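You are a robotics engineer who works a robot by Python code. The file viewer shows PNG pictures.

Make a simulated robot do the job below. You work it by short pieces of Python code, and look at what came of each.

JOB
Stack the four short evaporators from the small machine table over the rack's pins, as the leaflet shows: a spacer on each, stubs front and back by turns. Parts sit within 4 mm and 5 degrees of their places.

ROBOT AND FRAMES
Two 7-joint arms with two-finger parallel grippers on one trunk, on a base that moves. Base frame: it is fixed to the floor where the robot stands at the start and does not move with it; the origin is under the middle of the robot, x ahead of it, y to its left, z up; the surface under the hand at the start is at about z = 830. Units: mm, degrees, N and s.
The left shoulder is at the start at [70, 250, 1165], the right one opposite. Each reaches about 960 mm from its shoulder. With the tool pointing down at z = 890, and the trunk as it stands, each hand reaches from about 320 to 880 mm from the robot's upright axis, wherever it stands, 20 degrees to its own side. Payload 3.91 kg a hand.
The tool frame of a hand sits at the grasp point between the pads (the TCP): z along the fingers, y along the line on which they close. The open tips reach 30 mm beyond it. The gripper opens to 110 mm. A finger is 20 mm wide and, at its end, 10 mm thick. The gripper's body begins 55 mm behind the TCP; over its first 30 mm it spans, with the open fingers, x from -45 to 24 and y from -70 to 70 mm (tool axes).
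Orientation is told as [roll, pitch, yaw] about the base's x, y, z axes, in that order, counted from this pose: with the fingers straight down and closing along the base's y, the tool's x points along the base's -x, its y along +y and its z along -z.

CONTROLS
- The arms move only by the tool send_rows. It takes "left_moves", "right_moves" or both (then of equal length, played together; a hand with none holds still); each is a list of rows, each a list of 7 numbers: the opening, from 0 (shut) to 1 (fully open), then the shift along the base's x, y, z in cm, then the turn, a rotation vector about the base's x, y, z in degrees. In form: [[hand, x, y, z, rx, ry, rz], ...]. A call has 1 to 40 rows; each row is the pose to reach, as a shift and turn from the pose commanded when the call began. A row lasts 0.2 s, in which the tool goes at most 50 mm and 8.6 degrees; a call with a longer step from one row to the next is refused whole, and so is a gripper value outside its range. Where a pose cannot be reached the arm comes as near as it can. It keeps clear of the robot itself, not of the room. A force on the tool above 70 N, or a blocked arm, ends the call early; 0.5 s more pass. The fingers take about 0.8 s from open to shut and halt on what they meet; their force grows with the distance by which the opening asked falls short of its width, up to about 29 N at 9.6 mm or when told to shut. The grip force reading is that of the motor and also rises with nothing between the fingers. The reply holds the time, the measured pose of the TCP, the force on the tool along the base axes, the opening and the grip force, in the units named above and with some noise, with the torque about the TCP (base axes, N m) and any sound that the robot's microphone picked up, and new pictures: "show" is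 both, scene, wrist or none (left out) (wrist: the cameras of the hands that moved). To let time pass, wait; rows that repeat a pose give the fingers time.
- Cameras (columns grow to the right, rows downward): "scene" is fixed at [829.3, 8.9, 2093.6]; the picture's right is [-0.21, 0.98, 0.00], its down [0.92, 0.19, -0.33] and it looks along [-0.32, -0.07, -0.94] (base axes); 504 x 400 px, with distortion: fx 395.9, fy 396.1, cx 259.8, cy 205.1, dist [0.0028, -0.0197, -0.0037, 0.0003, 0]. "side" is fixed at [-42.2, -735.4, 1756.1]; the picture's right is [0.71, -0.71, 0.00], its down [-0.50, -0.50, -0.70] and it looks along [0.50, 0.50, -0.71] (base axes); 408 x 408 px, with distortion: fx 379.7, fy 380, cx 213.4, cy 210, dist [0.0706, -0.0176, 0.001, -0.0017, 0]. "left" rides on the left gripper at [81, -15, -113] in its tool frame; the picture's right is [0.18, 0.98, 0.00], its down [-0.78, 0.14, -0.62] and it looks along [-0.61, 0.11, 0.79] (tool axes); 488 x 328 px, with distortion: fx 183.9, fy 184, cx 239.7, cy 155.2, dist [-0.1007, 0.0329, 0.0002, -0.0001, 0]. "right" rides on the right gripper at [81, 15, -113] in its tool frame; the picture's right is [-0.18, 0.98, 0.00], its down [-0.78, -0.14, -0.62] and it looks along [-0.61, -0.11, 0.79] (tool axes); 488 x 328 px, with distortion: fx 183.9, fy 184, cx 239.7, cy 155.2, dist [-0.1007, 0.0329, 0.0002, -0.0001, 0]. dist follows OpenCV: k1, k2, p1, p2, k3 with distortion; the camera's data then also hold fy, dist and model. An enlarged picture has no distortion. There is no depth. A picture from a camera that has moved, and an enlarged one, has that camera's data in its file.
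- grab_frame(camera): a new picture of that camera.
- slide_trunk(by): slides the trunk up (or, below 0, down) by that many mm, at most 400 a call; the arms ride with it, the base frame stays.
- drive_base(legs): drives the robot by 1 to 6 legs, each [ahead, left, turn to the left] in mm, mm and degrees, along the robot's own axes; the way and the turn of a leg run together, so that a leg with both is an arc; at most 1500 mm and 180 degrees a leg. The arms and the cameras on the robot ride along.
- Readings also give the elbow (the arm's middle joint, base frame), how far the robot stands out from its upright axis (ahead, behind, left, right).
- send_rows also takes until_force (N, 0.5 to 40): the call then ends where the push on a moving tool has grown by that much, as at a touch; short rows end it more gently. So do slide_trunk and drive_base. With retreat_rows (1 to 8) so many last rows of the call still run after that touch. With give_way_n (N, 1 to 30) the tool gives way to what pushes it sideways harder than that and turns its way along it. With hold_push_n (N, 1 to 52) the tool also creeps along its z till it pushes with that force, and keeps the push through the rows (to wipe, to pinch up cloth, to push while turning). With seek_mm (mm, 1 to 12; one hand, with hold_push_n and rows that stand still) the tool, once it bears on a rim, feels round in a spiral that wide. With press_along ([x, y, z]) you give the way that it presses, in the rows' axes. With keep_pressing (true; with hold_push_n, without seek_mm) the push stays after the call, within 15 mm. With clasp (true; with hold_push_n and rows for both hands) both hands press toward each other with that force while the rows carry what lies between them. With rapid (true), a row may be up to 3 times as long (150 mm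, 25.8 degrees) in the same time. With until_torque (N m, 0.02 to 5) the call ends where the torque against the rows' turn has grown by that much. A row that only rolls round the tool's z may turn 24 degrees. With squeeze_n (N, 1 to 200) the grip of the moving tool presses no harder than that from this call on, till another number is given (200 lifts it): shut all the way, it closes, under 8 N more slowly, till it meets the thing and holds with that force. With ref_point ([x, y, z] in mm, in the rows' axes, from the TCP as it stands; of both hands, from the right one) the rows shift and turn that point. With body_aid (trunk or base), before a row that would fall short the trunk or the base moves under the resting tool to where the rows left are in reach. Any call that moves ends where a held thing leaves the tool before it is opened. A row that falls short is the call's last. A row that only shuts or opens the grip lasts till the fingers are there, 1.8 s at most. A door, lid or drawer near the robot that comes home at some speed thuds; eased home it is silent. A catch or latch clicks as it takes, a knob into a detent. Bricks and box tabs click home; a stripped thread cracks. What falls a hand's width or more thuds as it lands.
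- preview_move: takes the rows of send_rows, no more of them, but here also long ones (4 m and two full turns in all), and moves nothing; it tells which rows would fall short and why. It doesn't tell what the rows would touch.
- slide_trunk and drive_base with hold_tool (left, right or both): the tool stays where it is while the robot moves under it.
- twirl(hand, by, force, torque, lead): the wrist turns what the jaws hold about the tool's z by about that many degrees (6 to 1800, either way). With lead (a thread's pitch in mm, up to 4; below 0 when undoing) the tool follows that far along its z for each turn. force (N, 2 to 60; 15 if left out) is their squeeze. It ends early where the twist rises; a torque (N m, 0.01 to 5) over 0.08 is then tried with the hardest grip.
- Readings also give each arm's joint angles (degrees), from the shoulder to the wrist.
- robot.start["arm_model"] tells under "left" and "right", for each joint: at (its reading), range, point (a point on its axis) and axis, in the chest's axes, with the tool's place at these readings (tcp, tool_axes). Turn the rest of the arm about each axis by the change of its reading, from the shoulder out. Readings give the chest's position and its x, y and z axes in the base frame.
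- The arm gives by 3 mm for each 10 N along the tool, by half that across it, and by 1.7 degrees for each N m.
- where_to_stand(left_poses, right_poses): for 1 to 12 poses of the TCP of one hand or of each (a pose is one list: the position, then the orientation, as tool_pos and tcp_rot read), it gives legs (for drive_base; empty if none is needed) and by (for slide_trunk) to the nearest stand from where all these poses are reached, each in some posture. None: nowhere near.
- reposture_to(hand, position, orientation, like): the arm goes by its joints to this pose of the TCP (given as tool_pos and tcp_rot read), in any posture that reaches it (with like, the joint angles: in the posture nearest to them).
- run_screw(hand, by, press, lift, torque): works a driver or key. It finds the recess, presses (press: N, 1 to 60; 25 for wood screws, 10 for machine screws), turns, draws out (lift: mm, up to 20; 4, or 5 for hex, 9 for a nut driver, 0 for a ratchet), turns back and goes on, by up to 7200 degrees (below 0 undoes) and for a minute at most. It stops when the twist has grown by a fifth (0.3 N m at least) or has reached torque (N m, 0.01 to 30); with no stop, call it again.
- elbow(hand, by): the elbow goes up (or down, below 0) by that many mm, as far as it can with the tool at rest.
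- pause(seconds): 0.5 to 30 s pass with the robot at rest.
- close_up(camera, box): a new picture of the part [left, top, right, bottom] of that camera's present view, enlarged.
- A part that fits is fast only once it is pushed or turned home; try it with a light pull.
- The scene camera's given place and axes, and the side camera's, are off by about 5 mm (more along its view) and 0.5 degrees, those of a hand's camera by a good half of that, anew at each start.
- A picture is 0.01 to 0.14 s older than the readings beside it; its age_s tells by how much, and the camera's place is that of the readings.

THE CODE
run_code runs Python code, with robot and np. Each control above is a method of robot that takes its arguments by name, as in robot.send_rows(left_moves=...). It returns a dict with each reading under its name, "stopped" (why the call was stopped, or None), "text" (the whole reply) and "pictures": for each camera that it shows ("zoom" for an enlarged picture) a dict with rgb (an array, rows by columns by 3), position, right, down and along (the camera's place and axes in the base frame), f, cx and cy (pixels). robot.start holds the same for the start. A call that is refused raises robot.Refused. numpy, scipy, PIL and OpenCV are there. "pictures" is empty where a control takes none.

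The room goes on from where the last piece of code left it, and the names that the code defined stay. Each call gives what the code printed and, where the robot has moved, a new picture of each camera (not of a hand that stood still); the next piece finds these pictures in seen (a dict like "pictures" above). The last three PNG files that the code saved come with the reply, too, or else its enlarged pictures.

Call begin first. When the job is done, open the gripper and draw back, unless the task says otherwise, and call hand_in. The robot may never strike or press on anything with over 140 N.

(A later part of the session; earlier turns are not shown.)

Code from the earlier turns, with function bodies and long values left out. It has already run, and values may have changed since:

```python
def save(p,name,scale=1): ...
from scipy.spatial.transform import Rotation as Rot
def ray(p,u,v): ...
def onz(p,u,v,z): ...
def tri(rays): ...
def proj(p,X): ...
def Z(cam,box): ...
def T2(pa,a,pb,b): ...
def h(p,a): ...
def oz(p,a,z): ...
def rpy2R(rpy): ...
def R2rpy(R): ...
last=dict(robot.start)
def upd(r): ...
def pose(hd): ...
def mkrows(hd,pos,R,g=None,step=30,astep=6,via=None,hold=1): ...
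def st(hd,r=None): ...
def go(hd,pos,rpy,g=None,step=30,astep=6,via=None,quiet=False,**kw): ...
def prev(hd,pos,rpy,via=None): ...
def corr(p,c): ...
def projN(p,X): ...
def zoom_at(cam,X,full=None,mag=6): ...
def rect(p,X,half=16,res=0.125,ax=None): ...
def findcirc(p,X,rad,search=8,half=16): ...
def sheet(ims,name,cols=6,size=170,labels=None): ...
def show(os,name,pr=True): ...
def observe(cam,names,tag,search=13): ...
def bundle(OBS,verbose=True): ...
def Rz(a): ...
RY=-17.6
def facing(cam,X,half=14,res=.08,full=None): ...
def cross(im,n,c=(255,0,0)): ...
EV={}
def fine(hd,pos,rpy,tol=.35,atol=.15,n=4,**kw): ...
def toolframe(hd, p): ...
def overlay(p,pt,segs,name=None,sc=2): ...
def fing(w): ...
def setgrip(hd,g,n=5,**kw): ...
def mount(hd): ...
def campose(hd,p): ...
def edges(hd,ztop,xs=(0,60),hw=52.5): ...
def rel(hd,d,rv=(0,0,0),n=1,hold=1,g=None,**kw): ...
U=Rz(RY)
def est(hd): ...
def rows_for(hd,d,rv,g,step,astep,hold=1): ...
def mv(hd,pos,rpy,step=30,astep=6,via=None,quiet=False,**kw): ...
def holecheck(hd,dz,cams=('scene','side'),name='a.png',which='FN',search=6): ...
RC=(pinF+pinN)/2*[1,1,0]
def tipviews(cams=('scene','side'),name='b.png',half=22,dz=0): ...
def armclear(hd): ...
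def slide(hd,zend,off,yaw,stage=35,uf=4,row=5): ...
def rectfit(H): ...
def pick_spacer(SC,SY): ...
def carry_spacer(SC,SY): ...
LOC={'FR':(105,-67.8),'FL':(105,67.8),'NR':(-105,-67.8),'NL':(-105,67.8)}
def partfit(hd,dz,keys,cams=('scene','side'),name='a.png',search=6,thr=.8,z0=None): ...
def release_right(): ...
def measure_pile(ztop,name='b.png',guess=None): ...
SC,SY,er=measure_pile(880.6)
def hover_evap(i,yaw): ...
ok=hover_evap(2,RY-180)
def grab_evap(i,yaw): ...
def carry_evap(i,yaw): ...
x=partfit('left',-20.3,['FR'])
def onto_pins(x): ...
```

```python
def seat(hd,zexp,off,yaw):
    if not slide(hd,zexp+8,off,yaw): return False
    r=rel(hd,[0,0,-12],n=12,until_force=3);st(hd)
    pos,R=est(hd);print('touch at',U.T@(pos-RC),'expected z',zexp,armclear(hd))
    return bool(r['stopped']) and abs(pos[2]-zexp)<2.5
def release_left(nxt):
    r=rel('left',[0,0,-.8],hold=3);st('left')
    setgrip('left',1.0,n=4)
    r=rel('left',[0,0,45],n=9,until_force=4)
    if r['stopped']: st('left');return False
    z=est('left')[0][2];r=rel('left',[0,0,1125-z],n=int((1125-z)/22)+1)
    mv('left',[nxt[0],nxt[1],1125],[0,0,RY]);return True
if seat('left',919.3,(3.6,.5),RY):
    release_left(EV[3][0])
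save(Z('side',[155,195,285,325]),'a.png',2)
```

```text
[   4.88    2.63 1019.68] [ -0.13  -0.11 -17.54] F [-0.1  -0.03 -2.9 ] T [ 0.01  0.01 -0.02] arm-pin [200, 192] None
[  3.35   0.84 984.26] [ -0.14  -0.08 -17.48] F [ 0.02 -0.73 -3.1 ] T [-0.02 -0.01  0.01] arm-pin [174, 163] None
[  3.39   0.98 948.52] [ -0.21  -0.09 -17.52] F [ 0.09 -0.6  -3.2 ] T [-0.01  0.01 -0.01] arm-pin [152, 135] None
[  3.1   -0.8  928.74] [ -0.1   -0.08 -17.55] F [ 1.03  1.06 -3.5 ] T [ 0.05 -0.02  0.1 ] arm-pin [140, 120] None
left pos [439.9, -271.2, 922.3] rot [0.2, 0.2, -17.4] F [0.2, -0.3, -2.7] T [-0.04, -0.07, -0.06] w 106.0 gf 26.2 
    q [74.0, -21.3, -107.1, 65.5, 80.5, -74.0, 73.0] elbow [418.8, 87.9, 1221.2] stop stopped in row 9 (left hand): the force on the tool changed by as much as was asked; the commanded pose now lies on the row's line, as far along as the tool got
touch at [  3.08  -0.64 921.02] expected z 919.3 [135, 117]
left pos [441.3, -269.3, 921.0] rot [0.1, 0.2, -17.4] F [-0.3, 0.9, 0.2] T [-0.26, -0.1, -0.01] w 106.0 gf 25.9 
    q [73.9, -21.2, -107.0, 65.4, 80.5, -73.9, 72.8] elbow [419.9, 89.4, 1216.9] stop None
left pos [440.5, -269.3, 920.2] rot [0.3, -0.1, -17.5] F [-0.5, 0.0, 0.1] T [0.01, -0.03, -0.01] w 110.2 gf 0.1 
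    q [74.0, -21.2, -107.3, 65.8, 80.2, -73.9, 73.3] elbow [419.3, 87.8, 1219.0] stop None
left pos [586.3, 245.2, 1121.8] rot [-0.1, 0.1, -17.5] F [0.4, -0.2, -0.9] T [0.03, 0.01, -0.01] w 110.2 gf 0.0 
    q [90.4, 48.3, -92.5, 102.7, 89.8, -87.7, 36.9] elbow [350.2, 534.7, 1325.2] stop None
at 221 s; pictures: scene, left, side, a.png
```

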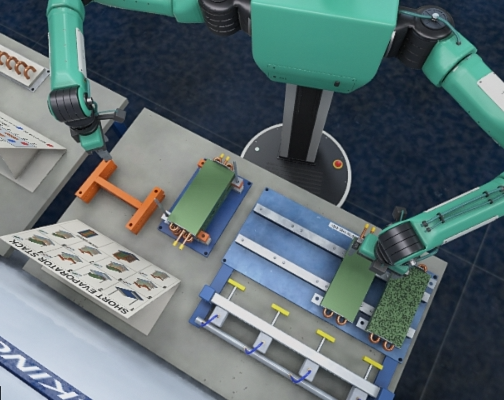

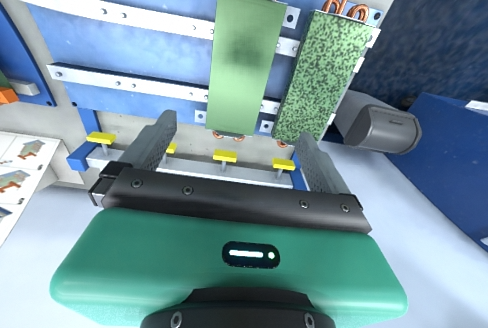

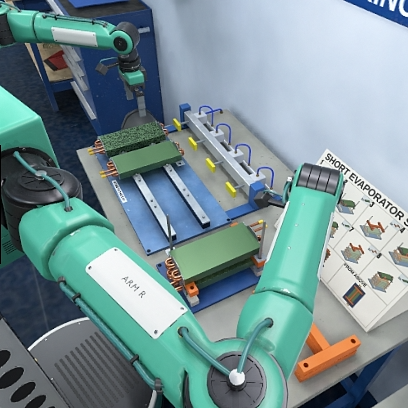

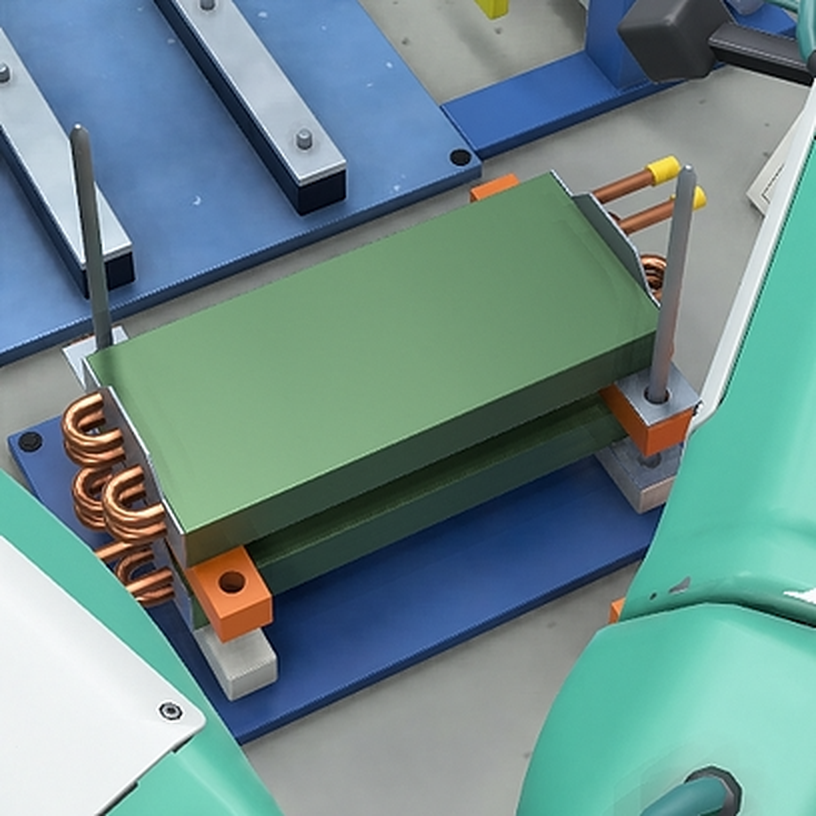

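```python
def fetch_spacer():
    mv('right',[SC[0],SC[1],1120],[0,0,SY],g=0.5,quiet=True)
    mv('right',[SC[0],SC[1],SC[2]+60],[0,0,SY],step=20,quiet=True)
    pick_spacer(SC,SY)
    if not 19<last['right_width']<24: print('grip is off');return None
    carry_spacer(SC,SY)
    return partfit('right',-12.5,['FR','FL','NL'])
x=fetch_spacer()
```

```text
right pos [469.5, -551.4, 894.8] rot [0.1, 0.0, -110.3] F [0.4, 0.5, 0.8] T [-0.02, -0.04, 0.04] w 55.2 gf 0.1 
    q [57.2, 78.0, -88.4, 94.6, -100.3, 60.0, -50.4] elbow [158.5, -635.2, 1271.7] stop None
before grip [-1.75  2.77 14.85] [   0.15    0.01 -110.16]
right pos [469.3, -551.8, 895.0] rot [0.0, 0.1, -110.3] F [-0.4, -0.3, 0.0] T [-0.09, 0.19, 0.0] w 21.7 gf 26.2 
    q [57.2, 78.0, -88.3, 94.4, -100.0, 60.1, -50.7] elbow [158.5, -635.2, 1271.7] stop None
gripped [-0.9   2.08 13.66] [   0.04    0.1  -110.2 ]
right pos [470.2, -552.2, 923.0] rot [0.2, 0.4, -110.3] F [0.4, 0.4, -1.0] T [0.0, 0.0, 0.02] w 21.7 gf 26.1 
    q [58.7, 80.2, -86.6, 97.2, -99.3, 62.9, -50.7] elbow [147.1, -643.2, 1285.6] stop None
right pos [437.8, -266.9, 1093.7] rot [0.0, -0.1, -17.7] F [-0.8, 0.6, -0.6] T [0.01, 0.0, 0.01] w 21.7 gf 25.9 
    q [74.5, 62.8, -80.1, 129.3, -98.3, 91.3, -96.5] elbow [262.6, -597.9, 1277.5] stop None
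FR scene off [0.42 2.64 0.  ] r 5.54
FL scene off [-0.08  2.47  0.  ] r 5.60
NL scene off [1.24 2.53 0.  ] r 5.53
NL side off [0.81 0.07 0.  ] r 5.59
fit dx,dy,dz,rx,ry,rz [ 0.63  2.2  -0.79 -0.03 -0.4   0.13] rms 1.22 | tcp [  -0.5     2.58 1093.65] [  0.05  -0.11 -17.61]
at 239 s; pictures: scene, right, side, a.png
```

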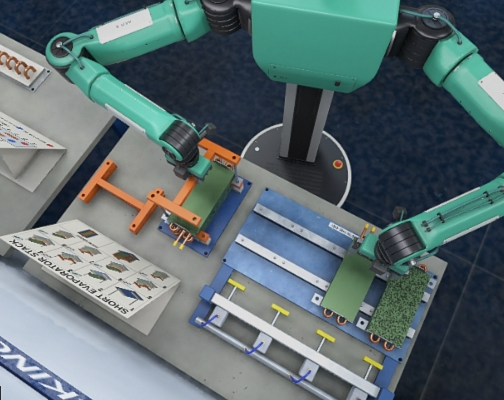

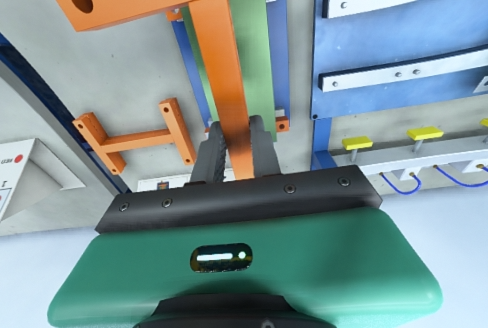

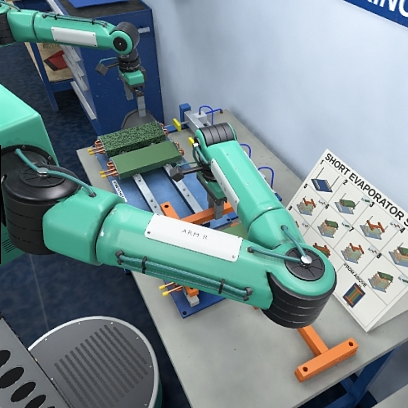

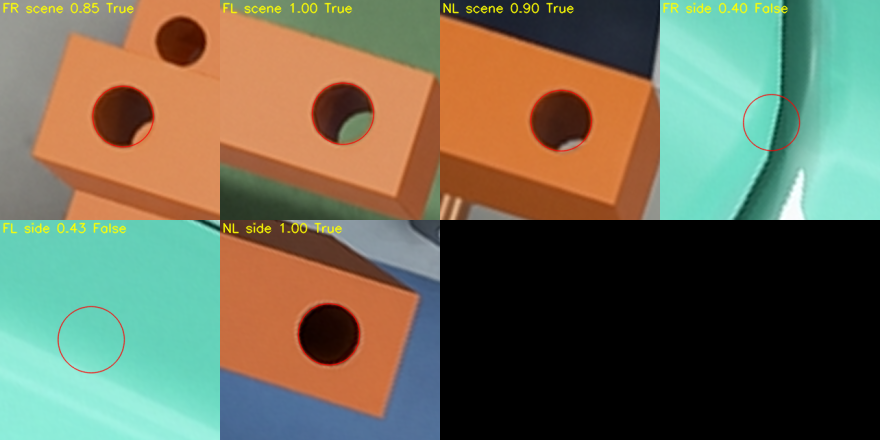

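```python
def spacer_on(x):
    rel('right',U@[-x[0],-x[1],1086.5-est('right')[0][2]],[0,0,-x[5]*.8],n=2)
    for k in range(3):
        x=partfit('right',-12.5,['FR','FL','NL'])
        rel('right',U@[-x[0]*.7,-x[1]*.7,0],[0,0,-x[5]*.5])
        if np.abs(x[:2]).max()<1.3 and abs(x[5])<.4: break
    else: return None
    r=rel('right',[0,0,-34],n=14,until_force=3);st('right');pos,R=est('right');o=U.T@(pos-RC);print(o,R2rpy(R))
    tipviews();return None if r['stopped'] else o
o=spacer_on(x)
```

```text
FR scene off [-0.37  1.25  0.  ] r 5.53
FL scene off [-0.81  1.16  0.  ] r 5.61
NL scene off [0.4 1.3 0. ] r 5.52
NL side off [ 0.35 -0.78  0.  ] r 5.59
fit dx,dy,dz,rx,ry,rz [-0.06  1.   -0.5  -0.03 -0.38  0.1 ] rms 1.28 | tcp [   0.75    1.35 1085.92] [  0.04  -0.17 -17.64]
right pos [437.8, -269.9, 1051.3] rot [0.1, -0.2, -17.8] F [-0.4, 0.4, -1.5] T [0.0, -0.01, 0.03] w 21.7 gf 25.7 
    q [70.1, 62.7, -82.4, 128.2, -103.7, 87.5, -97.1] elbow [260.3, -594.1, 1264.2] stop None
[   0.62   -0.64 1050.95] [  0.13  -0.2  -17.65]
at 244 s; pictures: scene, right, side, a.png, b.png
```

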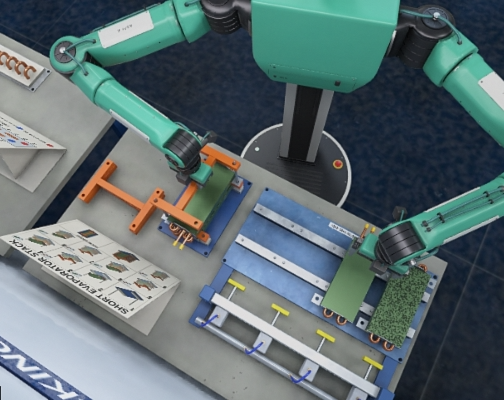

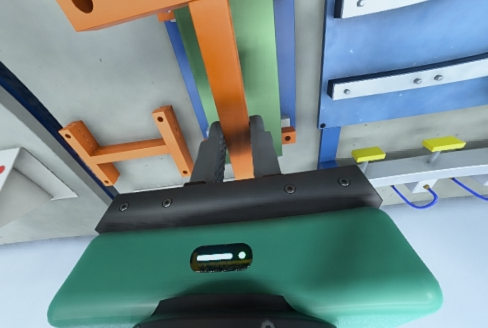

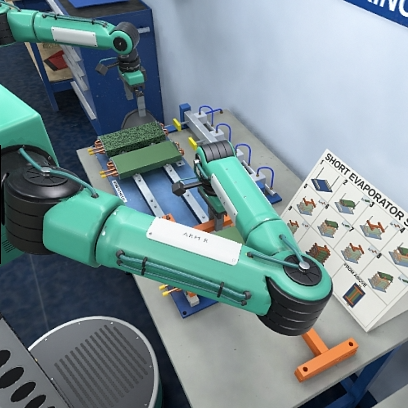

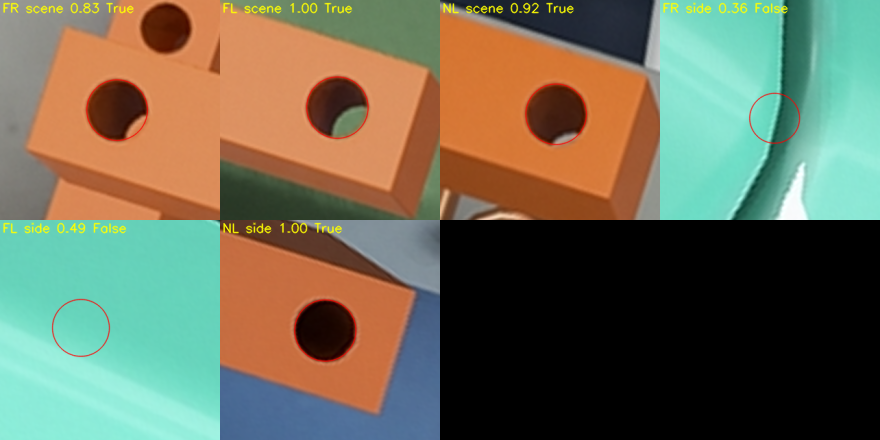

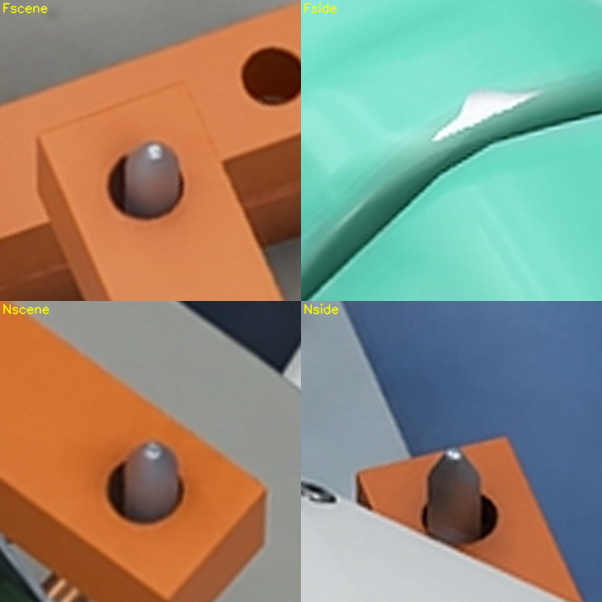

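```python
rel('right',[-.6,.7,0])
if seat('right',957.3,(-.1,0),RY):
    if release_right():
        x=partfit('right',0,LOC,z0=944.3,thr=.7)
        SC,SY,er=measure_pile(860.6);print(SC,SY,er)
```

```text
[   0.16   -0.76 1017.  ] [ -0.24   0.41 -17.53] F [-0.02  0.73 -1.3 ] T [-0.01  0.01  0.  ] arm-pin [197, 201] None
[ -2.17  -0.45 982.52] [  0.04  -0.05 -17.6 ] F [ 0.75 -0.39 -1.2 ] T [-0.03  0.01  0.  ] arm-pin [173, 174] None
[  1.6    0.87 965.15] [  0.01  -0.09 -17.61] F [-0.31  0.32 -2.1 ] T [ 0.   -0.01 -0.04] arm-pin [159, 163] None
right pos [438.5, -269.5, 958.2] rot [0.0, 0.0, -17.7] F [-0.2, 0.5, 0.0] T [-0.02, 0.12, -0.06] w 21.7 gf 25.9 
    q [63.2, 60.3, -88.7, 122.6, -113.4, 78.8, -97.8] elbow [260.2, -586.1, 1231.0] stop stopped in row 8 (right hand): the force on the tool changed by as much as was asked; the commanded pose now lies on the row's line, as far along as the tool got
touch at [  0.43   0.   958.98] expected z 957.3 [156, 159]
right pos [438.6, -269.9, 958.4] rot [-0.2, 0.2, -17.8] F [-0.2, -0.4, 0.2] T [0.02, -0.02, -0.01] w 49.4 gf 0.1 
    q [63.2, 60.4, -88.7, 122.6, -113.3, 78.8, -97.9] elbow [260.2, -586.1, 1231.0] stop None
right pos [421.7, -521.2, 1140.1] rot [-0.3, -0.4, -60.1] F [0.2, 0.0, -0.5] T [0.01, 0.02, -0.02] w 49.4 gf 0.1 
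    q [71.8, 92.9, -72.3, 116.5, -89.9, 89.2, -96.2] elbow [75.8, -647.9, 1337.9] stop None
FR scene off [ 0.96 -0.62  0.  ] r 5.72
FL scene off [ 0.99 -0.38  0.  ] r 5.58
NR scene off [ 1.61 -0.24  0.  ] r 5.52
NL scene off [ 1.48 -0.22  0.  ] r 5.71
FR side off [1.86 0.62 0.  ] r 5.70
FL side off [1.75 0.5  0.  ] r 5.57
NR side off [2.42 0.17 0.  ] r 5.59
NL side off [2.2  0.46 0.  ] r 5.72
fit dx,dy,dz,rx,ry,rz [ 1.59 -0.11  0.77 -0.03 -0.07  0.02] rms 0.88 | tcp [  60.49 -246.41 1141.02] [ -0.33  -0.37 -59.93]
[array([ 434.  , -431.62,  860.6 ]), array([ 433.34, -432.1 ,  860.6 ])]
[array([ 562.7 , -474.63,  860.6 ]), array([ 562.64, -475.02,  860.6 ])]
[array([ 367.96, -630.44,  860.6 ]), array([ 366.95, -631.51,  860.6 ])]
[array([ 496.63, -673.55,  860.6 ]), array([ 496.02, -674.46,  860.6 ])]
[ 465.03 -552.92  860.6 ] -108.41824035692785 0.20688072854223805
at 260 s; pictures: scene, right, side, a.png, b.png
```

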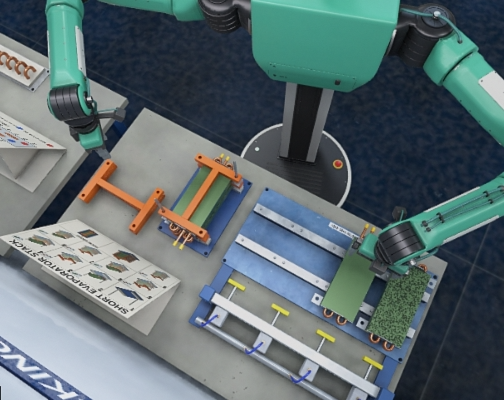

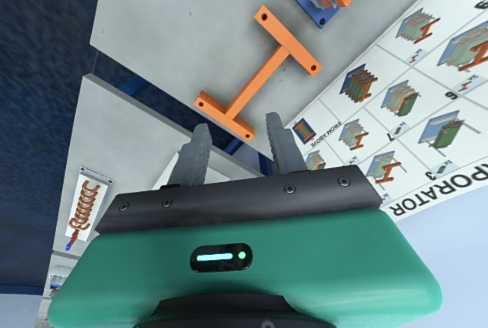

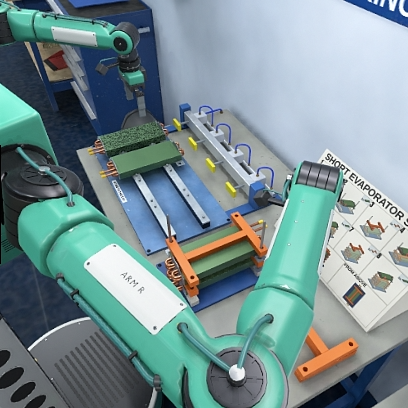

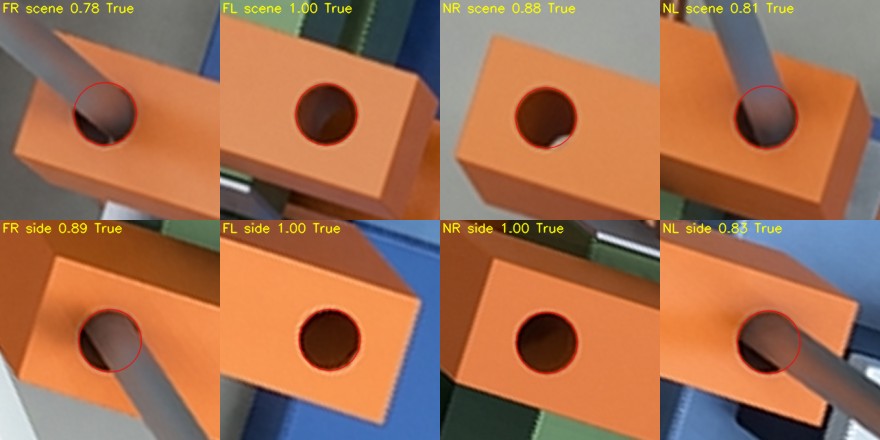

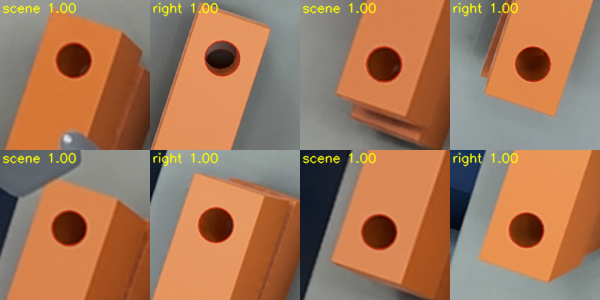

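```python
x=None
if hover_evap(3,RY) and grab_evap(3,RY):
    carry_evap(3,RY)
    x=partfit('left',-20.3,['FR'])
    e,pos,R=edges('left',est('left')[0][2]+5,xs=(0,75));print([(a[0],a[1],round(a[2],2)) for a in e])
```

```text
left pos [590.6, 241.3, 930.5] rot [-0.1, 0.0, -17.5] F [-0.8, 0.9, -1.4] T [-0.03, 0.0, 0.02] w 110.2 gf 0.1 
    q [74.3, 43.3, -99.3, 93.1, 76.8, -70.8, 35.5] elbow [362.6, 510.4, 1249.2] stop None
off 1.25 ang -0.14 w 105.5 [-0.3   1.34 65.94] [ -0.06  -0.03 -17.75]
off 0.35 ang -0.19 w 105.1 [ 0.63  0.98 65.7 ] [  0.04   0.02 -17.77]
left pos [590.5, 245.3, 884.6] rot [0.0, 0.2, -17.5] F [-0.4, -0.4, 0.0] T [0.01, -0.08, -0.04] w 106.0 gf 27.4 
    q [70.1, 41.5, -99.8, 89.0, 74.4, -67.2, 34.4] elbow [361.8, 498.8, 1223.8] stop None
gripped [-1.48  2.05 18.55] [  0.01   0.17 -17.67]
left pos [590.7, 243.7, 905.2] rot [0.0, 0.2, -17.5] F [-0.7, 0.7, -3.5] T [-0.01, 0.03, -0.03] w 106.0 gf 27.7 
    q [72.3, 42.3, -100.1, 90.9, 75.6, -68.6, 35.0] elbow [363.1, 505.4, 1236.9] stop None
left pos [435.9, -272.5, 1083.3] rot [-0.2, 0.1, -17.5] F [0.0, 0.3, -3.8] T [0.01, 0.01, 0.03] w 106.0 gf 27.6 
    q [85.3, -18.7, -93.8, 75.5, 86.2, -86.4, 76.9] elbow [439.2, 100.1, 1296.6] stop None
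FR scene off [-0.85 -3.48  0.  ] r 5.78
FR side off [ 1.35 -1.1   0.  ] r 5.58
fit dx,dy,dz,rx,ry,rz [-0.23 -2.64  1.43 -0.15 -0.24 -0.  ] rms 0.78 | tcp [  -0.41   -1.36 1082.07] [ -0.17   0.13 -17.62]
[(-1, 0, np.float64(-52.6)), (-1, 75, np.float64(-52.9)), (1, 0, np.float64(53.2)), (1, 75, np.float64(53.1))]
at 280 s; pictures: scene, left, side, a.png
```

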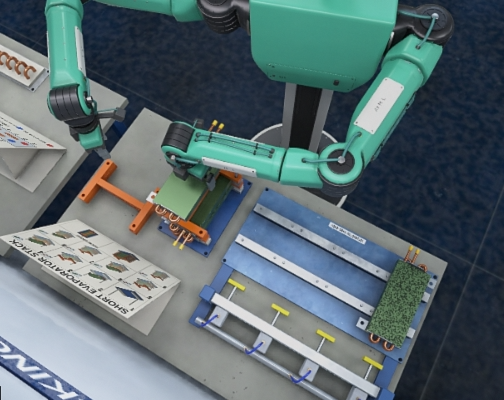

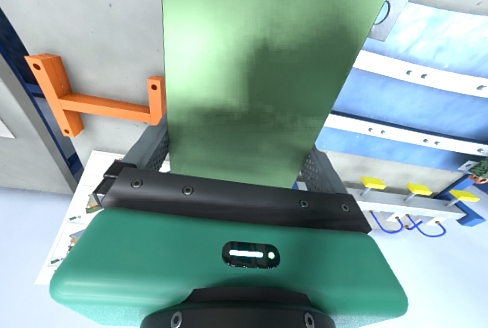

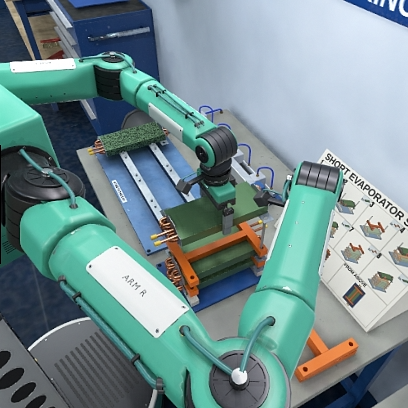

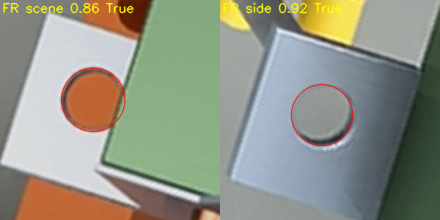

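```python
rel('left',U@[.2,2.6,-7],[0,0,-.05],n=2)
x=partfit('left',-19.3,['FR'])
if np.abs(x[:2]).max()<1.5: onto_pins(x)
```

```text
FR scene off [0.93 0.13 0.  ] r 5.78
FR side off [1.99 0.39 0.  ] r 5.52
fit dx,dy,dz,rx,ry,rz [ 1.32  0.17  0.35 -0.04 -0.06 -0.  ] rms 0.66 | tcp [   1.04    0.58 1073.65] [ -0.22   0.23 -17.6 ]
left pos [436.8, -267.3, 1063.1] rot [-0.3, 0.1, -17.5] F [-0.6, -2.8, -3.4] T [-0.05, 0.01, -0.03] w 106.0 gf 27.9 
    q [83.6, -18.1, -95.7, 75.7, 85.0, -84.6, 76.8] elbow [441.6, 106.4, 1286.8] stop stopped in row 9 (left hand): the force on the tool changed by as much as was asked; the commanded pose now lies on the row's line, as far along as the tool got
[  -0.54    2.07 1062.01] [ -0.32   0.13 -17.6 ]
at 284 s; pictures: scene, left, side, a.png, b.png
```

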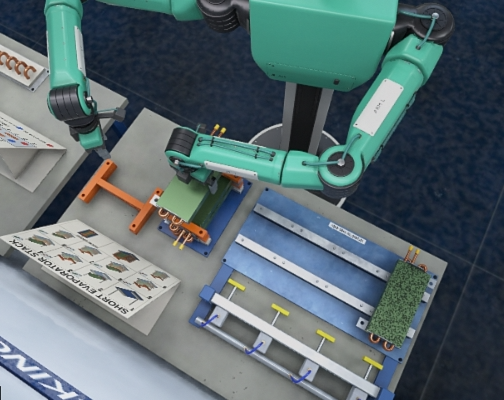

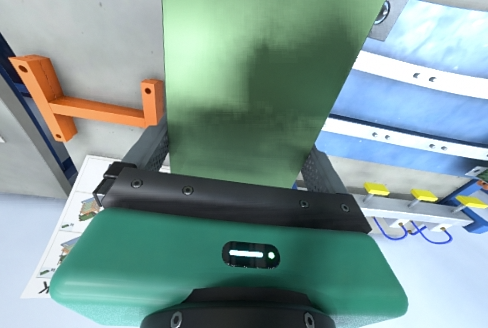

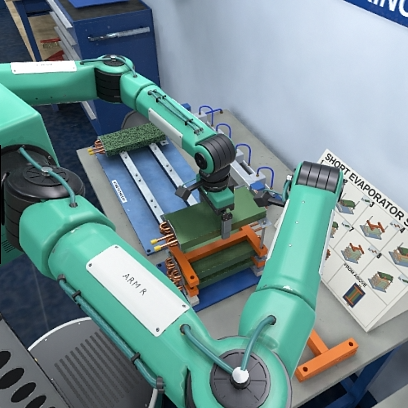

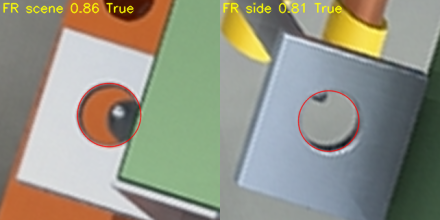

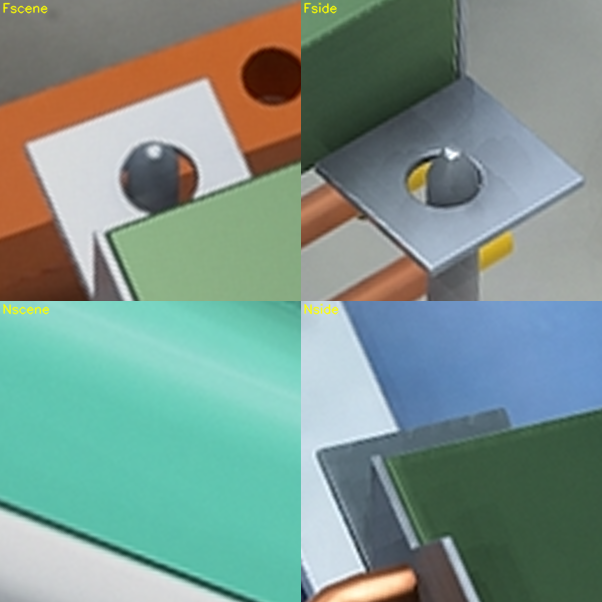

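```python
r=rel('left',[.2,-1.4,0],hold=3);st('left')
r=rel('left',[0,0,-12],n=8,until_force=3);st('left');pos,R=est('left');print(U.T@(pos-RC),R2rpy(R))
tipviews()
```

```text
left pos [437.3, -268.0, 1062.0] rot [-0.2, 0.1, -17.5] F [-0.4, -0.3, -3.9] T [-0.02, 0.0, -0.02] w 106.0 gf 27.7 
    q [83.6, -18.4, -95.7, 75.3, 85.0, -84.6, 76.7] elbow [442.1, 106.2, 1289.7] stop None
left pos [438.5, -269.7, 1051.2] rot [-0.2, 0.2, -17.5] F [0.0, 0.0, -3.1] T [0.01, 0.02, -0.02] w 106.0 gf 27.4 
    q [82.5, -18.6, -96.5, 74.5, 84.2, -83.9, 76.3] elbow [440.4, 104.8, 1281.5] stop None
[   0.82    1.57 1049.83] [ -0.23   0.17 -17.6 ]
at 287 s; pictures: scene, left, side, b.png
```

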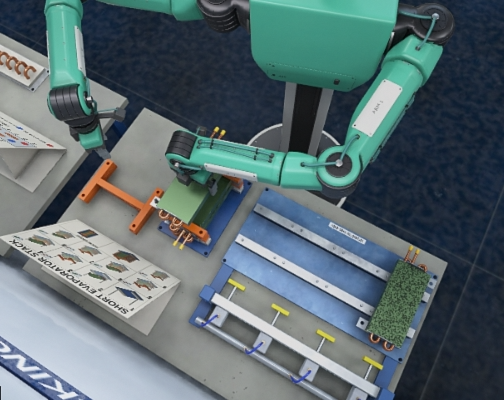

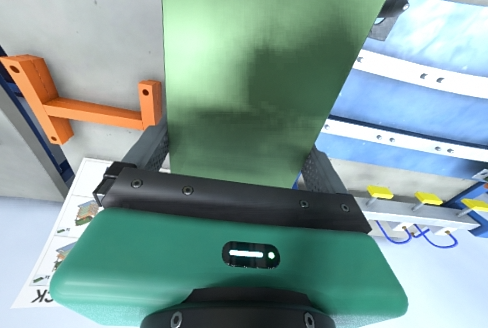

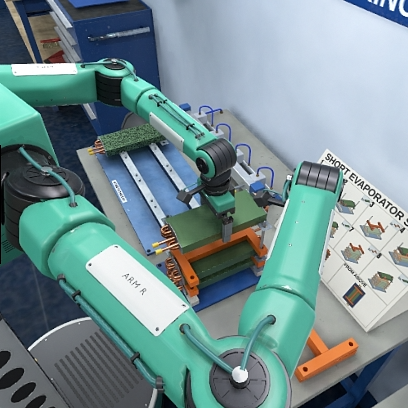

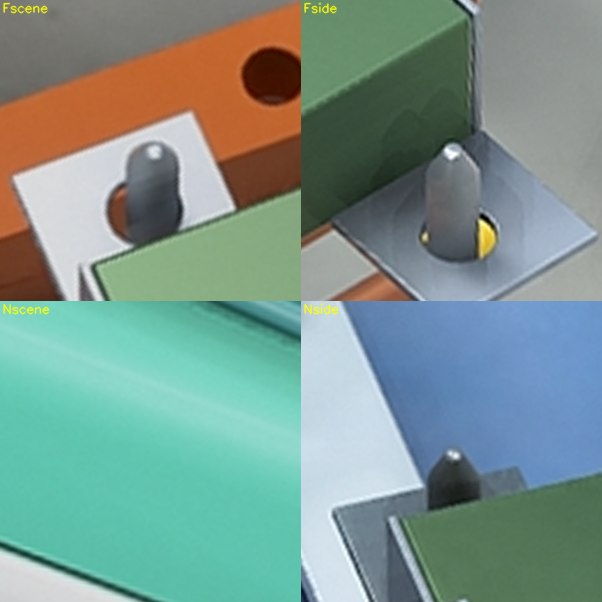

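```python
rel('left',[-.7,.3,0])
done=seat('left',965.8,(0,1.0),RY) and release_left(EV[4][0]-[60,40,0])
save(Z('side',[155,185,285,315]),'b.png',2)
if done: x=fetch_spacer()
```

```text
[   1.05    0.76 1033.99] [ -0.2    0.15 -17.63] F [-0.78 -1.51 -3.3 ] T [-0.01  0.04 -0.03] arm-pin [213, 201] stopped in row 5 (left hand): the force on the tool changed by as much as was asked; the commanded pose now lies on the row's line, as far along as the tool got
at 289 s; pictures: scene, left, side, b.png
```

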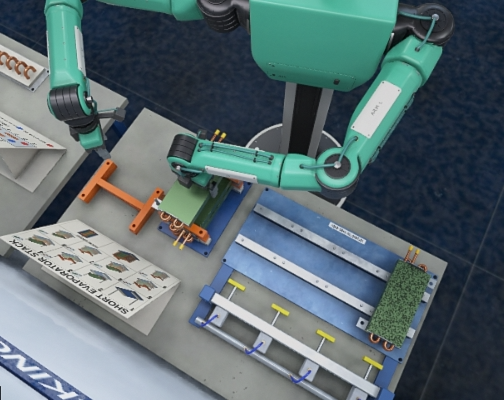

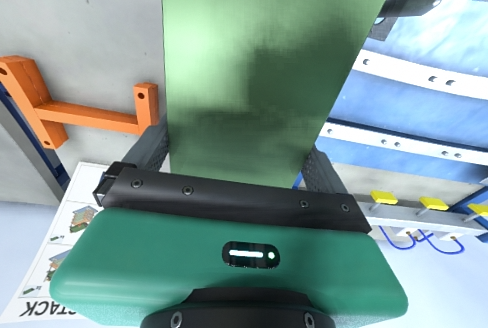

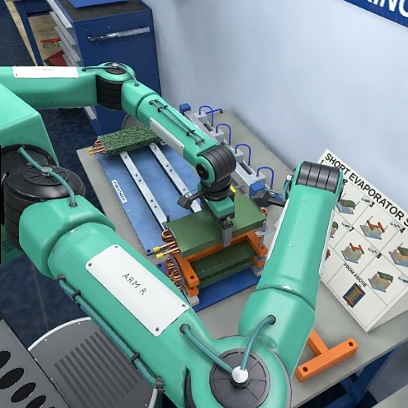

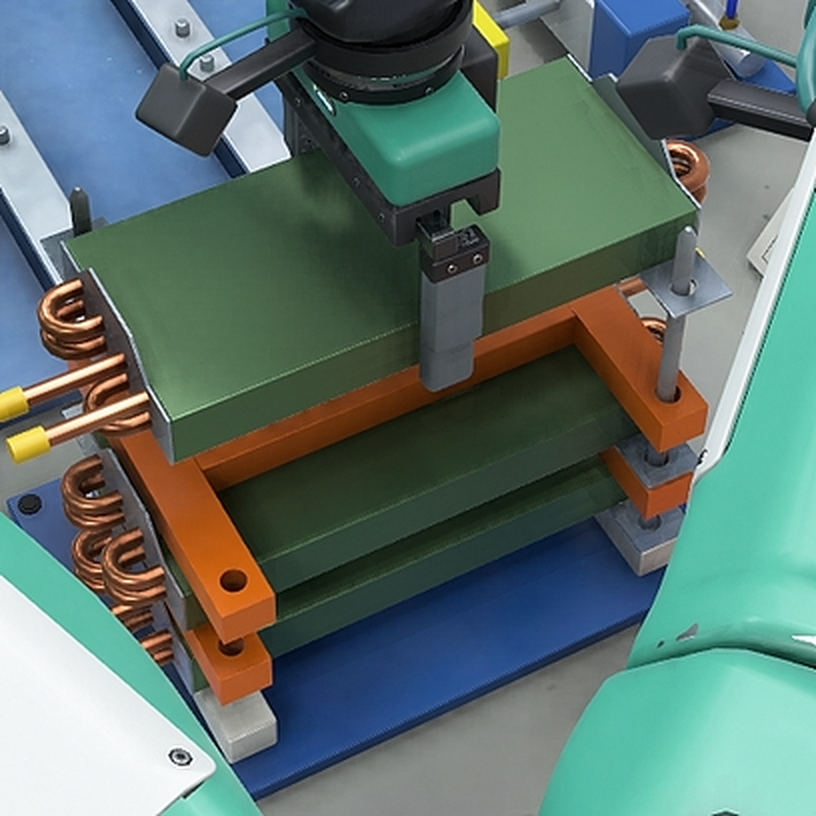

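```python
r=upd(robot.pause(seconds=2));print(U.T@np.array(r['left_wrist_force']),U.T@np.array(r['left_ft_torque']))
tipviews(name='a.png',dz=-30,half=25)
r=rel('left',U@[-.3,-.8,0],hold=3);print(U.T@np.array(r['left_wrist_force']),U.T@np.array(r['left_ft_torque']),U.T@(est('left')[0]-RC))
tipviews(name='b.png',dz=-30,half=25)
```

```text
[-1.21 -0.49 -2.1 ] [ 0.   -0.01 -0.01]
[-0.21  0.98 -3.2 ] [-0.02  0.03 -0.01] [   1.09    0.87 1033.98]
at 292 s; pictures: scene, side, a.png, b.png
```

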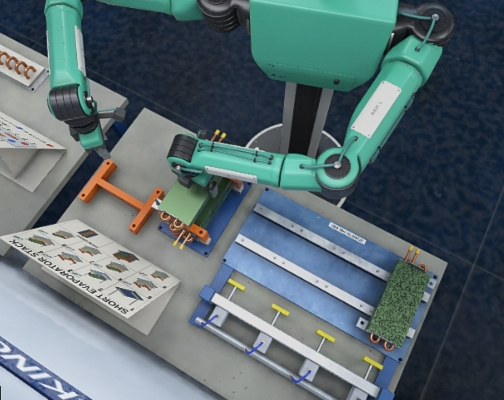

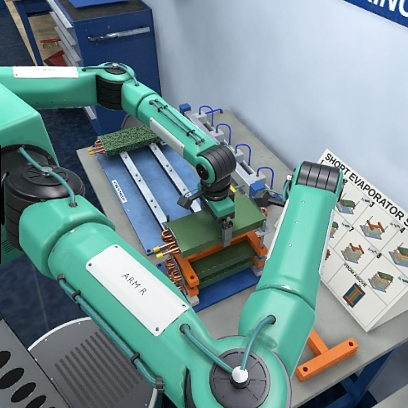

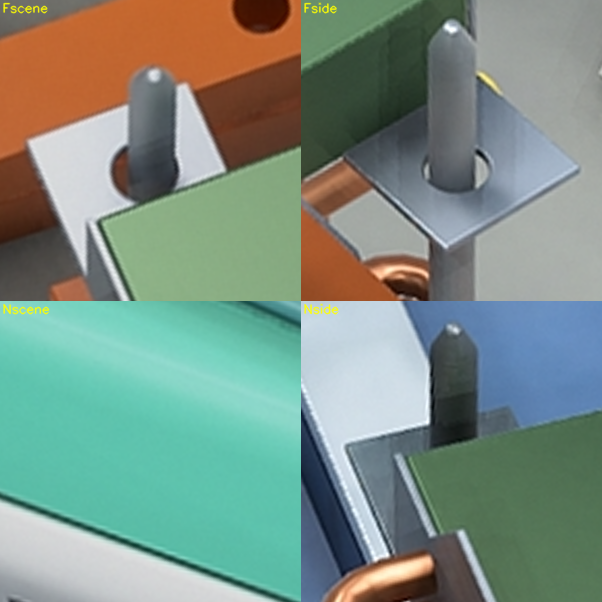

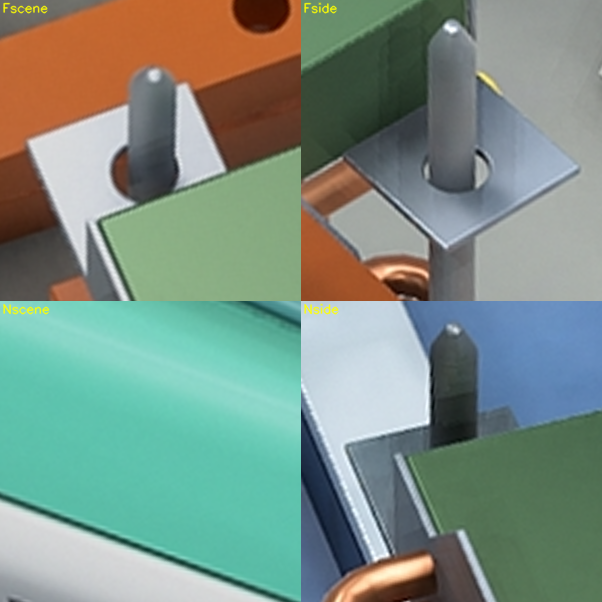

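```python
rel('left',U@[-.8,.5,-3])
done=seat('left',965.8,(-.2,.8),RY) and release_left(EV[4][0]-[60,40,0])
save(Z('side',[155,185,285,315]),'b.png',2)
```

```text
[  0.42   0.51 994.32] [ -0.19   0.11 -17.62] F [-0.1  -0.03 -3.  ] T [-0.01 -0.03 -0.01] arm-pin [182, 169] None
[  0.42  -0.06 975.94] [  0.11  -0.15 -17.61] F [ 0.06 -0.51 -3.2 ] T [-0.03  0.   -0.01] arm-pin [169, 153] None
[  0.27   0.28 972.8 ] [  0.09  -0.16 -17.62] F [-0.38  0.2  -2.6 ] T [-0.01  0.02  0.01] arm-pin [169, 150] None
left pos [436.2, -269.1, 967.1] rot [0.0, 0.0, -17.5] F [0.4, 0.4, -2.0] T [0.01, 0.1, -0.03] w 106.0 gf 27.8 
    q [75.1, -19.8, -102.4, 69.7, 78.9, -78.3, 74.6] elbow [426.4, 94.7, 1233.4] stop stopped in row 10 (left hand): the force on the tool changed by as much as was asked; the commanded pose now lies on the row's line, as far along as the tool got
touch at [ -0.19   0.92 965.91] expected z 965.8 [164, 145]
left pos [436.3, -268.6, 966.2] rot [0.0, -0.1, -17.5] F [0.6, 0.3, -2.6] T [0.0, 0.08, 0.03] w 106.0 gf 27.1 
    q [75.1, -19.7, -102.4, 69.9, 78.8, -78.3, 74.8] elbow [425.6, 98.7, 1236.2] stop None
left pos [436.1, -268.4, 964.0] rot [0.0, 0.0, -17.5] F [-0.2, 0.2, -0.1] T [-0.01, 0.0, -0.01] w 110.1 gf 0.0 
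    q [74.9, -19.8, -102.5, 69.5, 78.9, -78.3, 74.5] elbow [426.0, 95.8, 1233.5] stop None
left pos [572.7, 342.7, 1125.3] rot [0.0, 0.0, -17.5] F [-0.1, -0.4, -0.3] T [-0.01, 0.04, 0.01] w 110.1 gf 0.1 
    q [81.9, 59.4, -82.2, 103.4, 86.1, -91.6, 26.2] elbow [290.6, 581.6, 1307.5] stop None
at 310 s; pictures: scene, left, side, b.png
```

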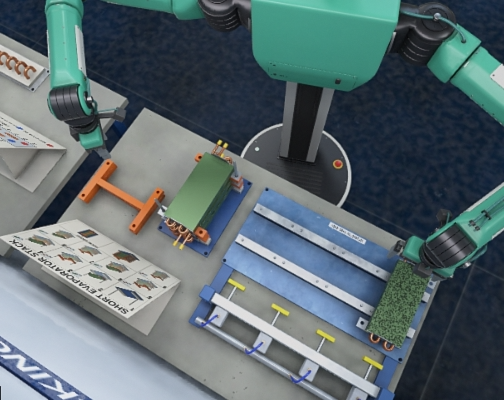

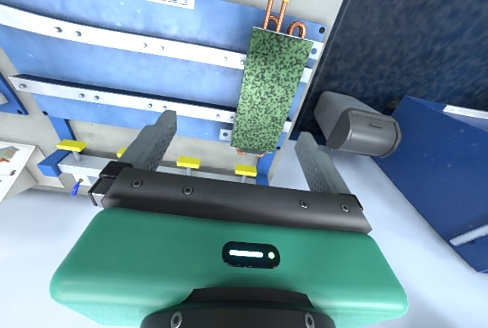

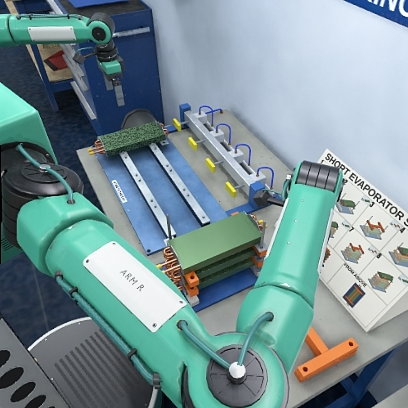

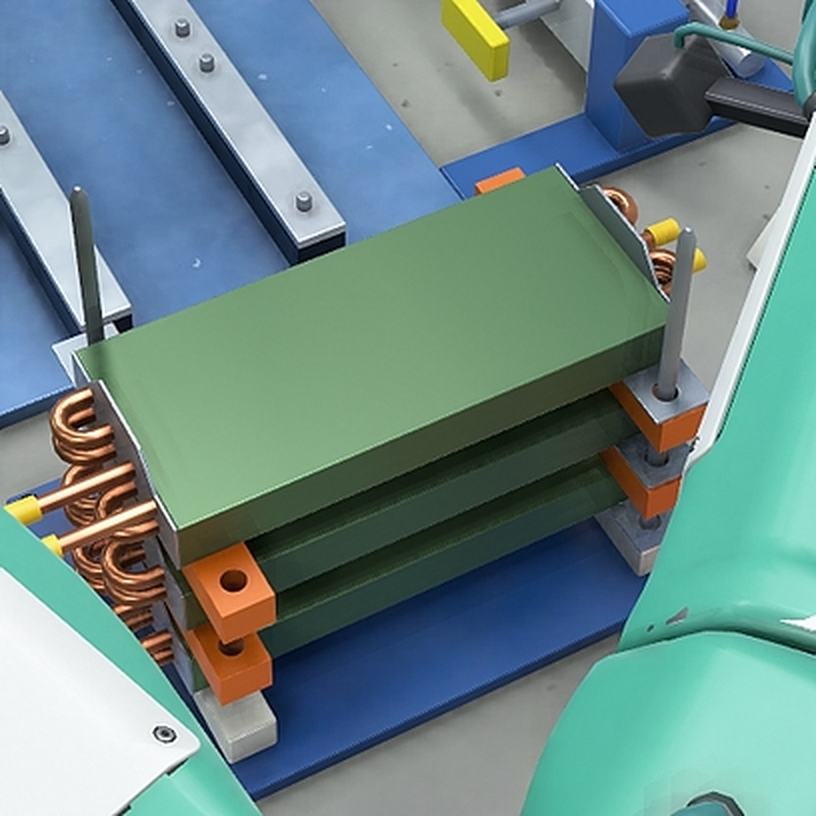

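```python
x=fetch_spacer()
o=None
if x is not None and np.abs(x[:2]).max()<5: o=spacer_on(x)
```

```text
right pos [465.8, -552.1, 875.0] rot [0.5, -0.1, -108.5] F [-0.1, 1.3, -0.5] T [-0.03, 0.01, -0.04] w 55.4 gf 0.1 
    q [50.9, 76.4, -84.3, 92.6, -102.3, 57.8, -52.1] elbow [159.8, -633.4, 1268.0] stop None
before grip [-0.31 -0.82 14.39] [   0.54   -0.13 -108.42]
right pos [465.3, -552.0, 874.8] rot [0.3, -0.1, -108.5] F [-0.6, -0.8, 2.4] T [0.21, 0.25, 0.1] w 21.4 gf 26.0 
    q [50.9, 76.4, -84.3, 92.6, -102.2, 57.9, -52.1] elbow [159.8, -633.4, 1268.0] stop None
gripped [ 0.12 -1.76 14.47] [   0.3    -0.13 -108.37]
right pos [466.8, -552.7, 904.4] rot [0.3, -0.1, -108.5] F [-0.8, -0.7, -1.2] T [-0.01, -0.01, -0.04] w 21.4 gf 25.8 
    q [52.5, 78.6, -82.8, 95.3, -101.3, 61.0, -52.3] elbow [148.0, -636.4, 1276.6] stop None
right pos [438.9, -267.8, 1091.2] rot [-0.2, -0.1, -17.8] F [-0.6, -0.3, -1.2] T [-0.02, 0.02, 0.01] w 21.4 gf 25.4 
    q [69.8, 62.5, -75.8, 129.3, -99.8, 93.0, -96.8] elbow [260.6, -597.8, 1267.8] stop None
FR scene off [-2.44  0.88  0.  ] r 5.58
FL scene off [-2.15  1.19  0.  ] r 5.60
NL scene off [-1.05  1.77  0.  ] r 5.54
NL side off [-1.33 -0.64  0.  ] r 5.56
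fit dx,dy,dz,rx,ry,rz [-1.83  1.09 -0.63 -0.18 -0.36 -0.09] rms 1.23 | tcp [  -0.95    1.14 1090.48] [ -0.16  -0.07 -17.69]
FR scene off [0.09 0.34 0.  ] r 5.58
FL scene off [0.4  0.49 0.  ] r 5.62
NL scene off [1.76 1.03 0.  ] r 5.53
NL side off [ 0.55 -3.11  0.  ] r 5.55
fit dx,dy,dz,rx,ry,rz [ 0.55  0.03 -1.66 -0.25 -0.45 -0.03] rms 1.35 | tcp [   0.38    0.72 1087.95] [ -0.25  -0.08 -17.61]
right pos [439.1, -270.5, 1053.8] rot [-0.3, -0.1, -17.7] F [-0.5, 0.5, -1.7] T [0.0, 0.0, 0.01] w 21.4 gf 25.9 
    q [66.1, 62.3, -77.8, 127.8, -104.4, 89.6, -97.9] elbow [257.3, -597.9, 1255.7] stop None
[   1.77   -0.07 1054.22] [ -0.29  -0.04 -17.56]
at 334 s; pictures: scene, right, side, a.png, b.png
```

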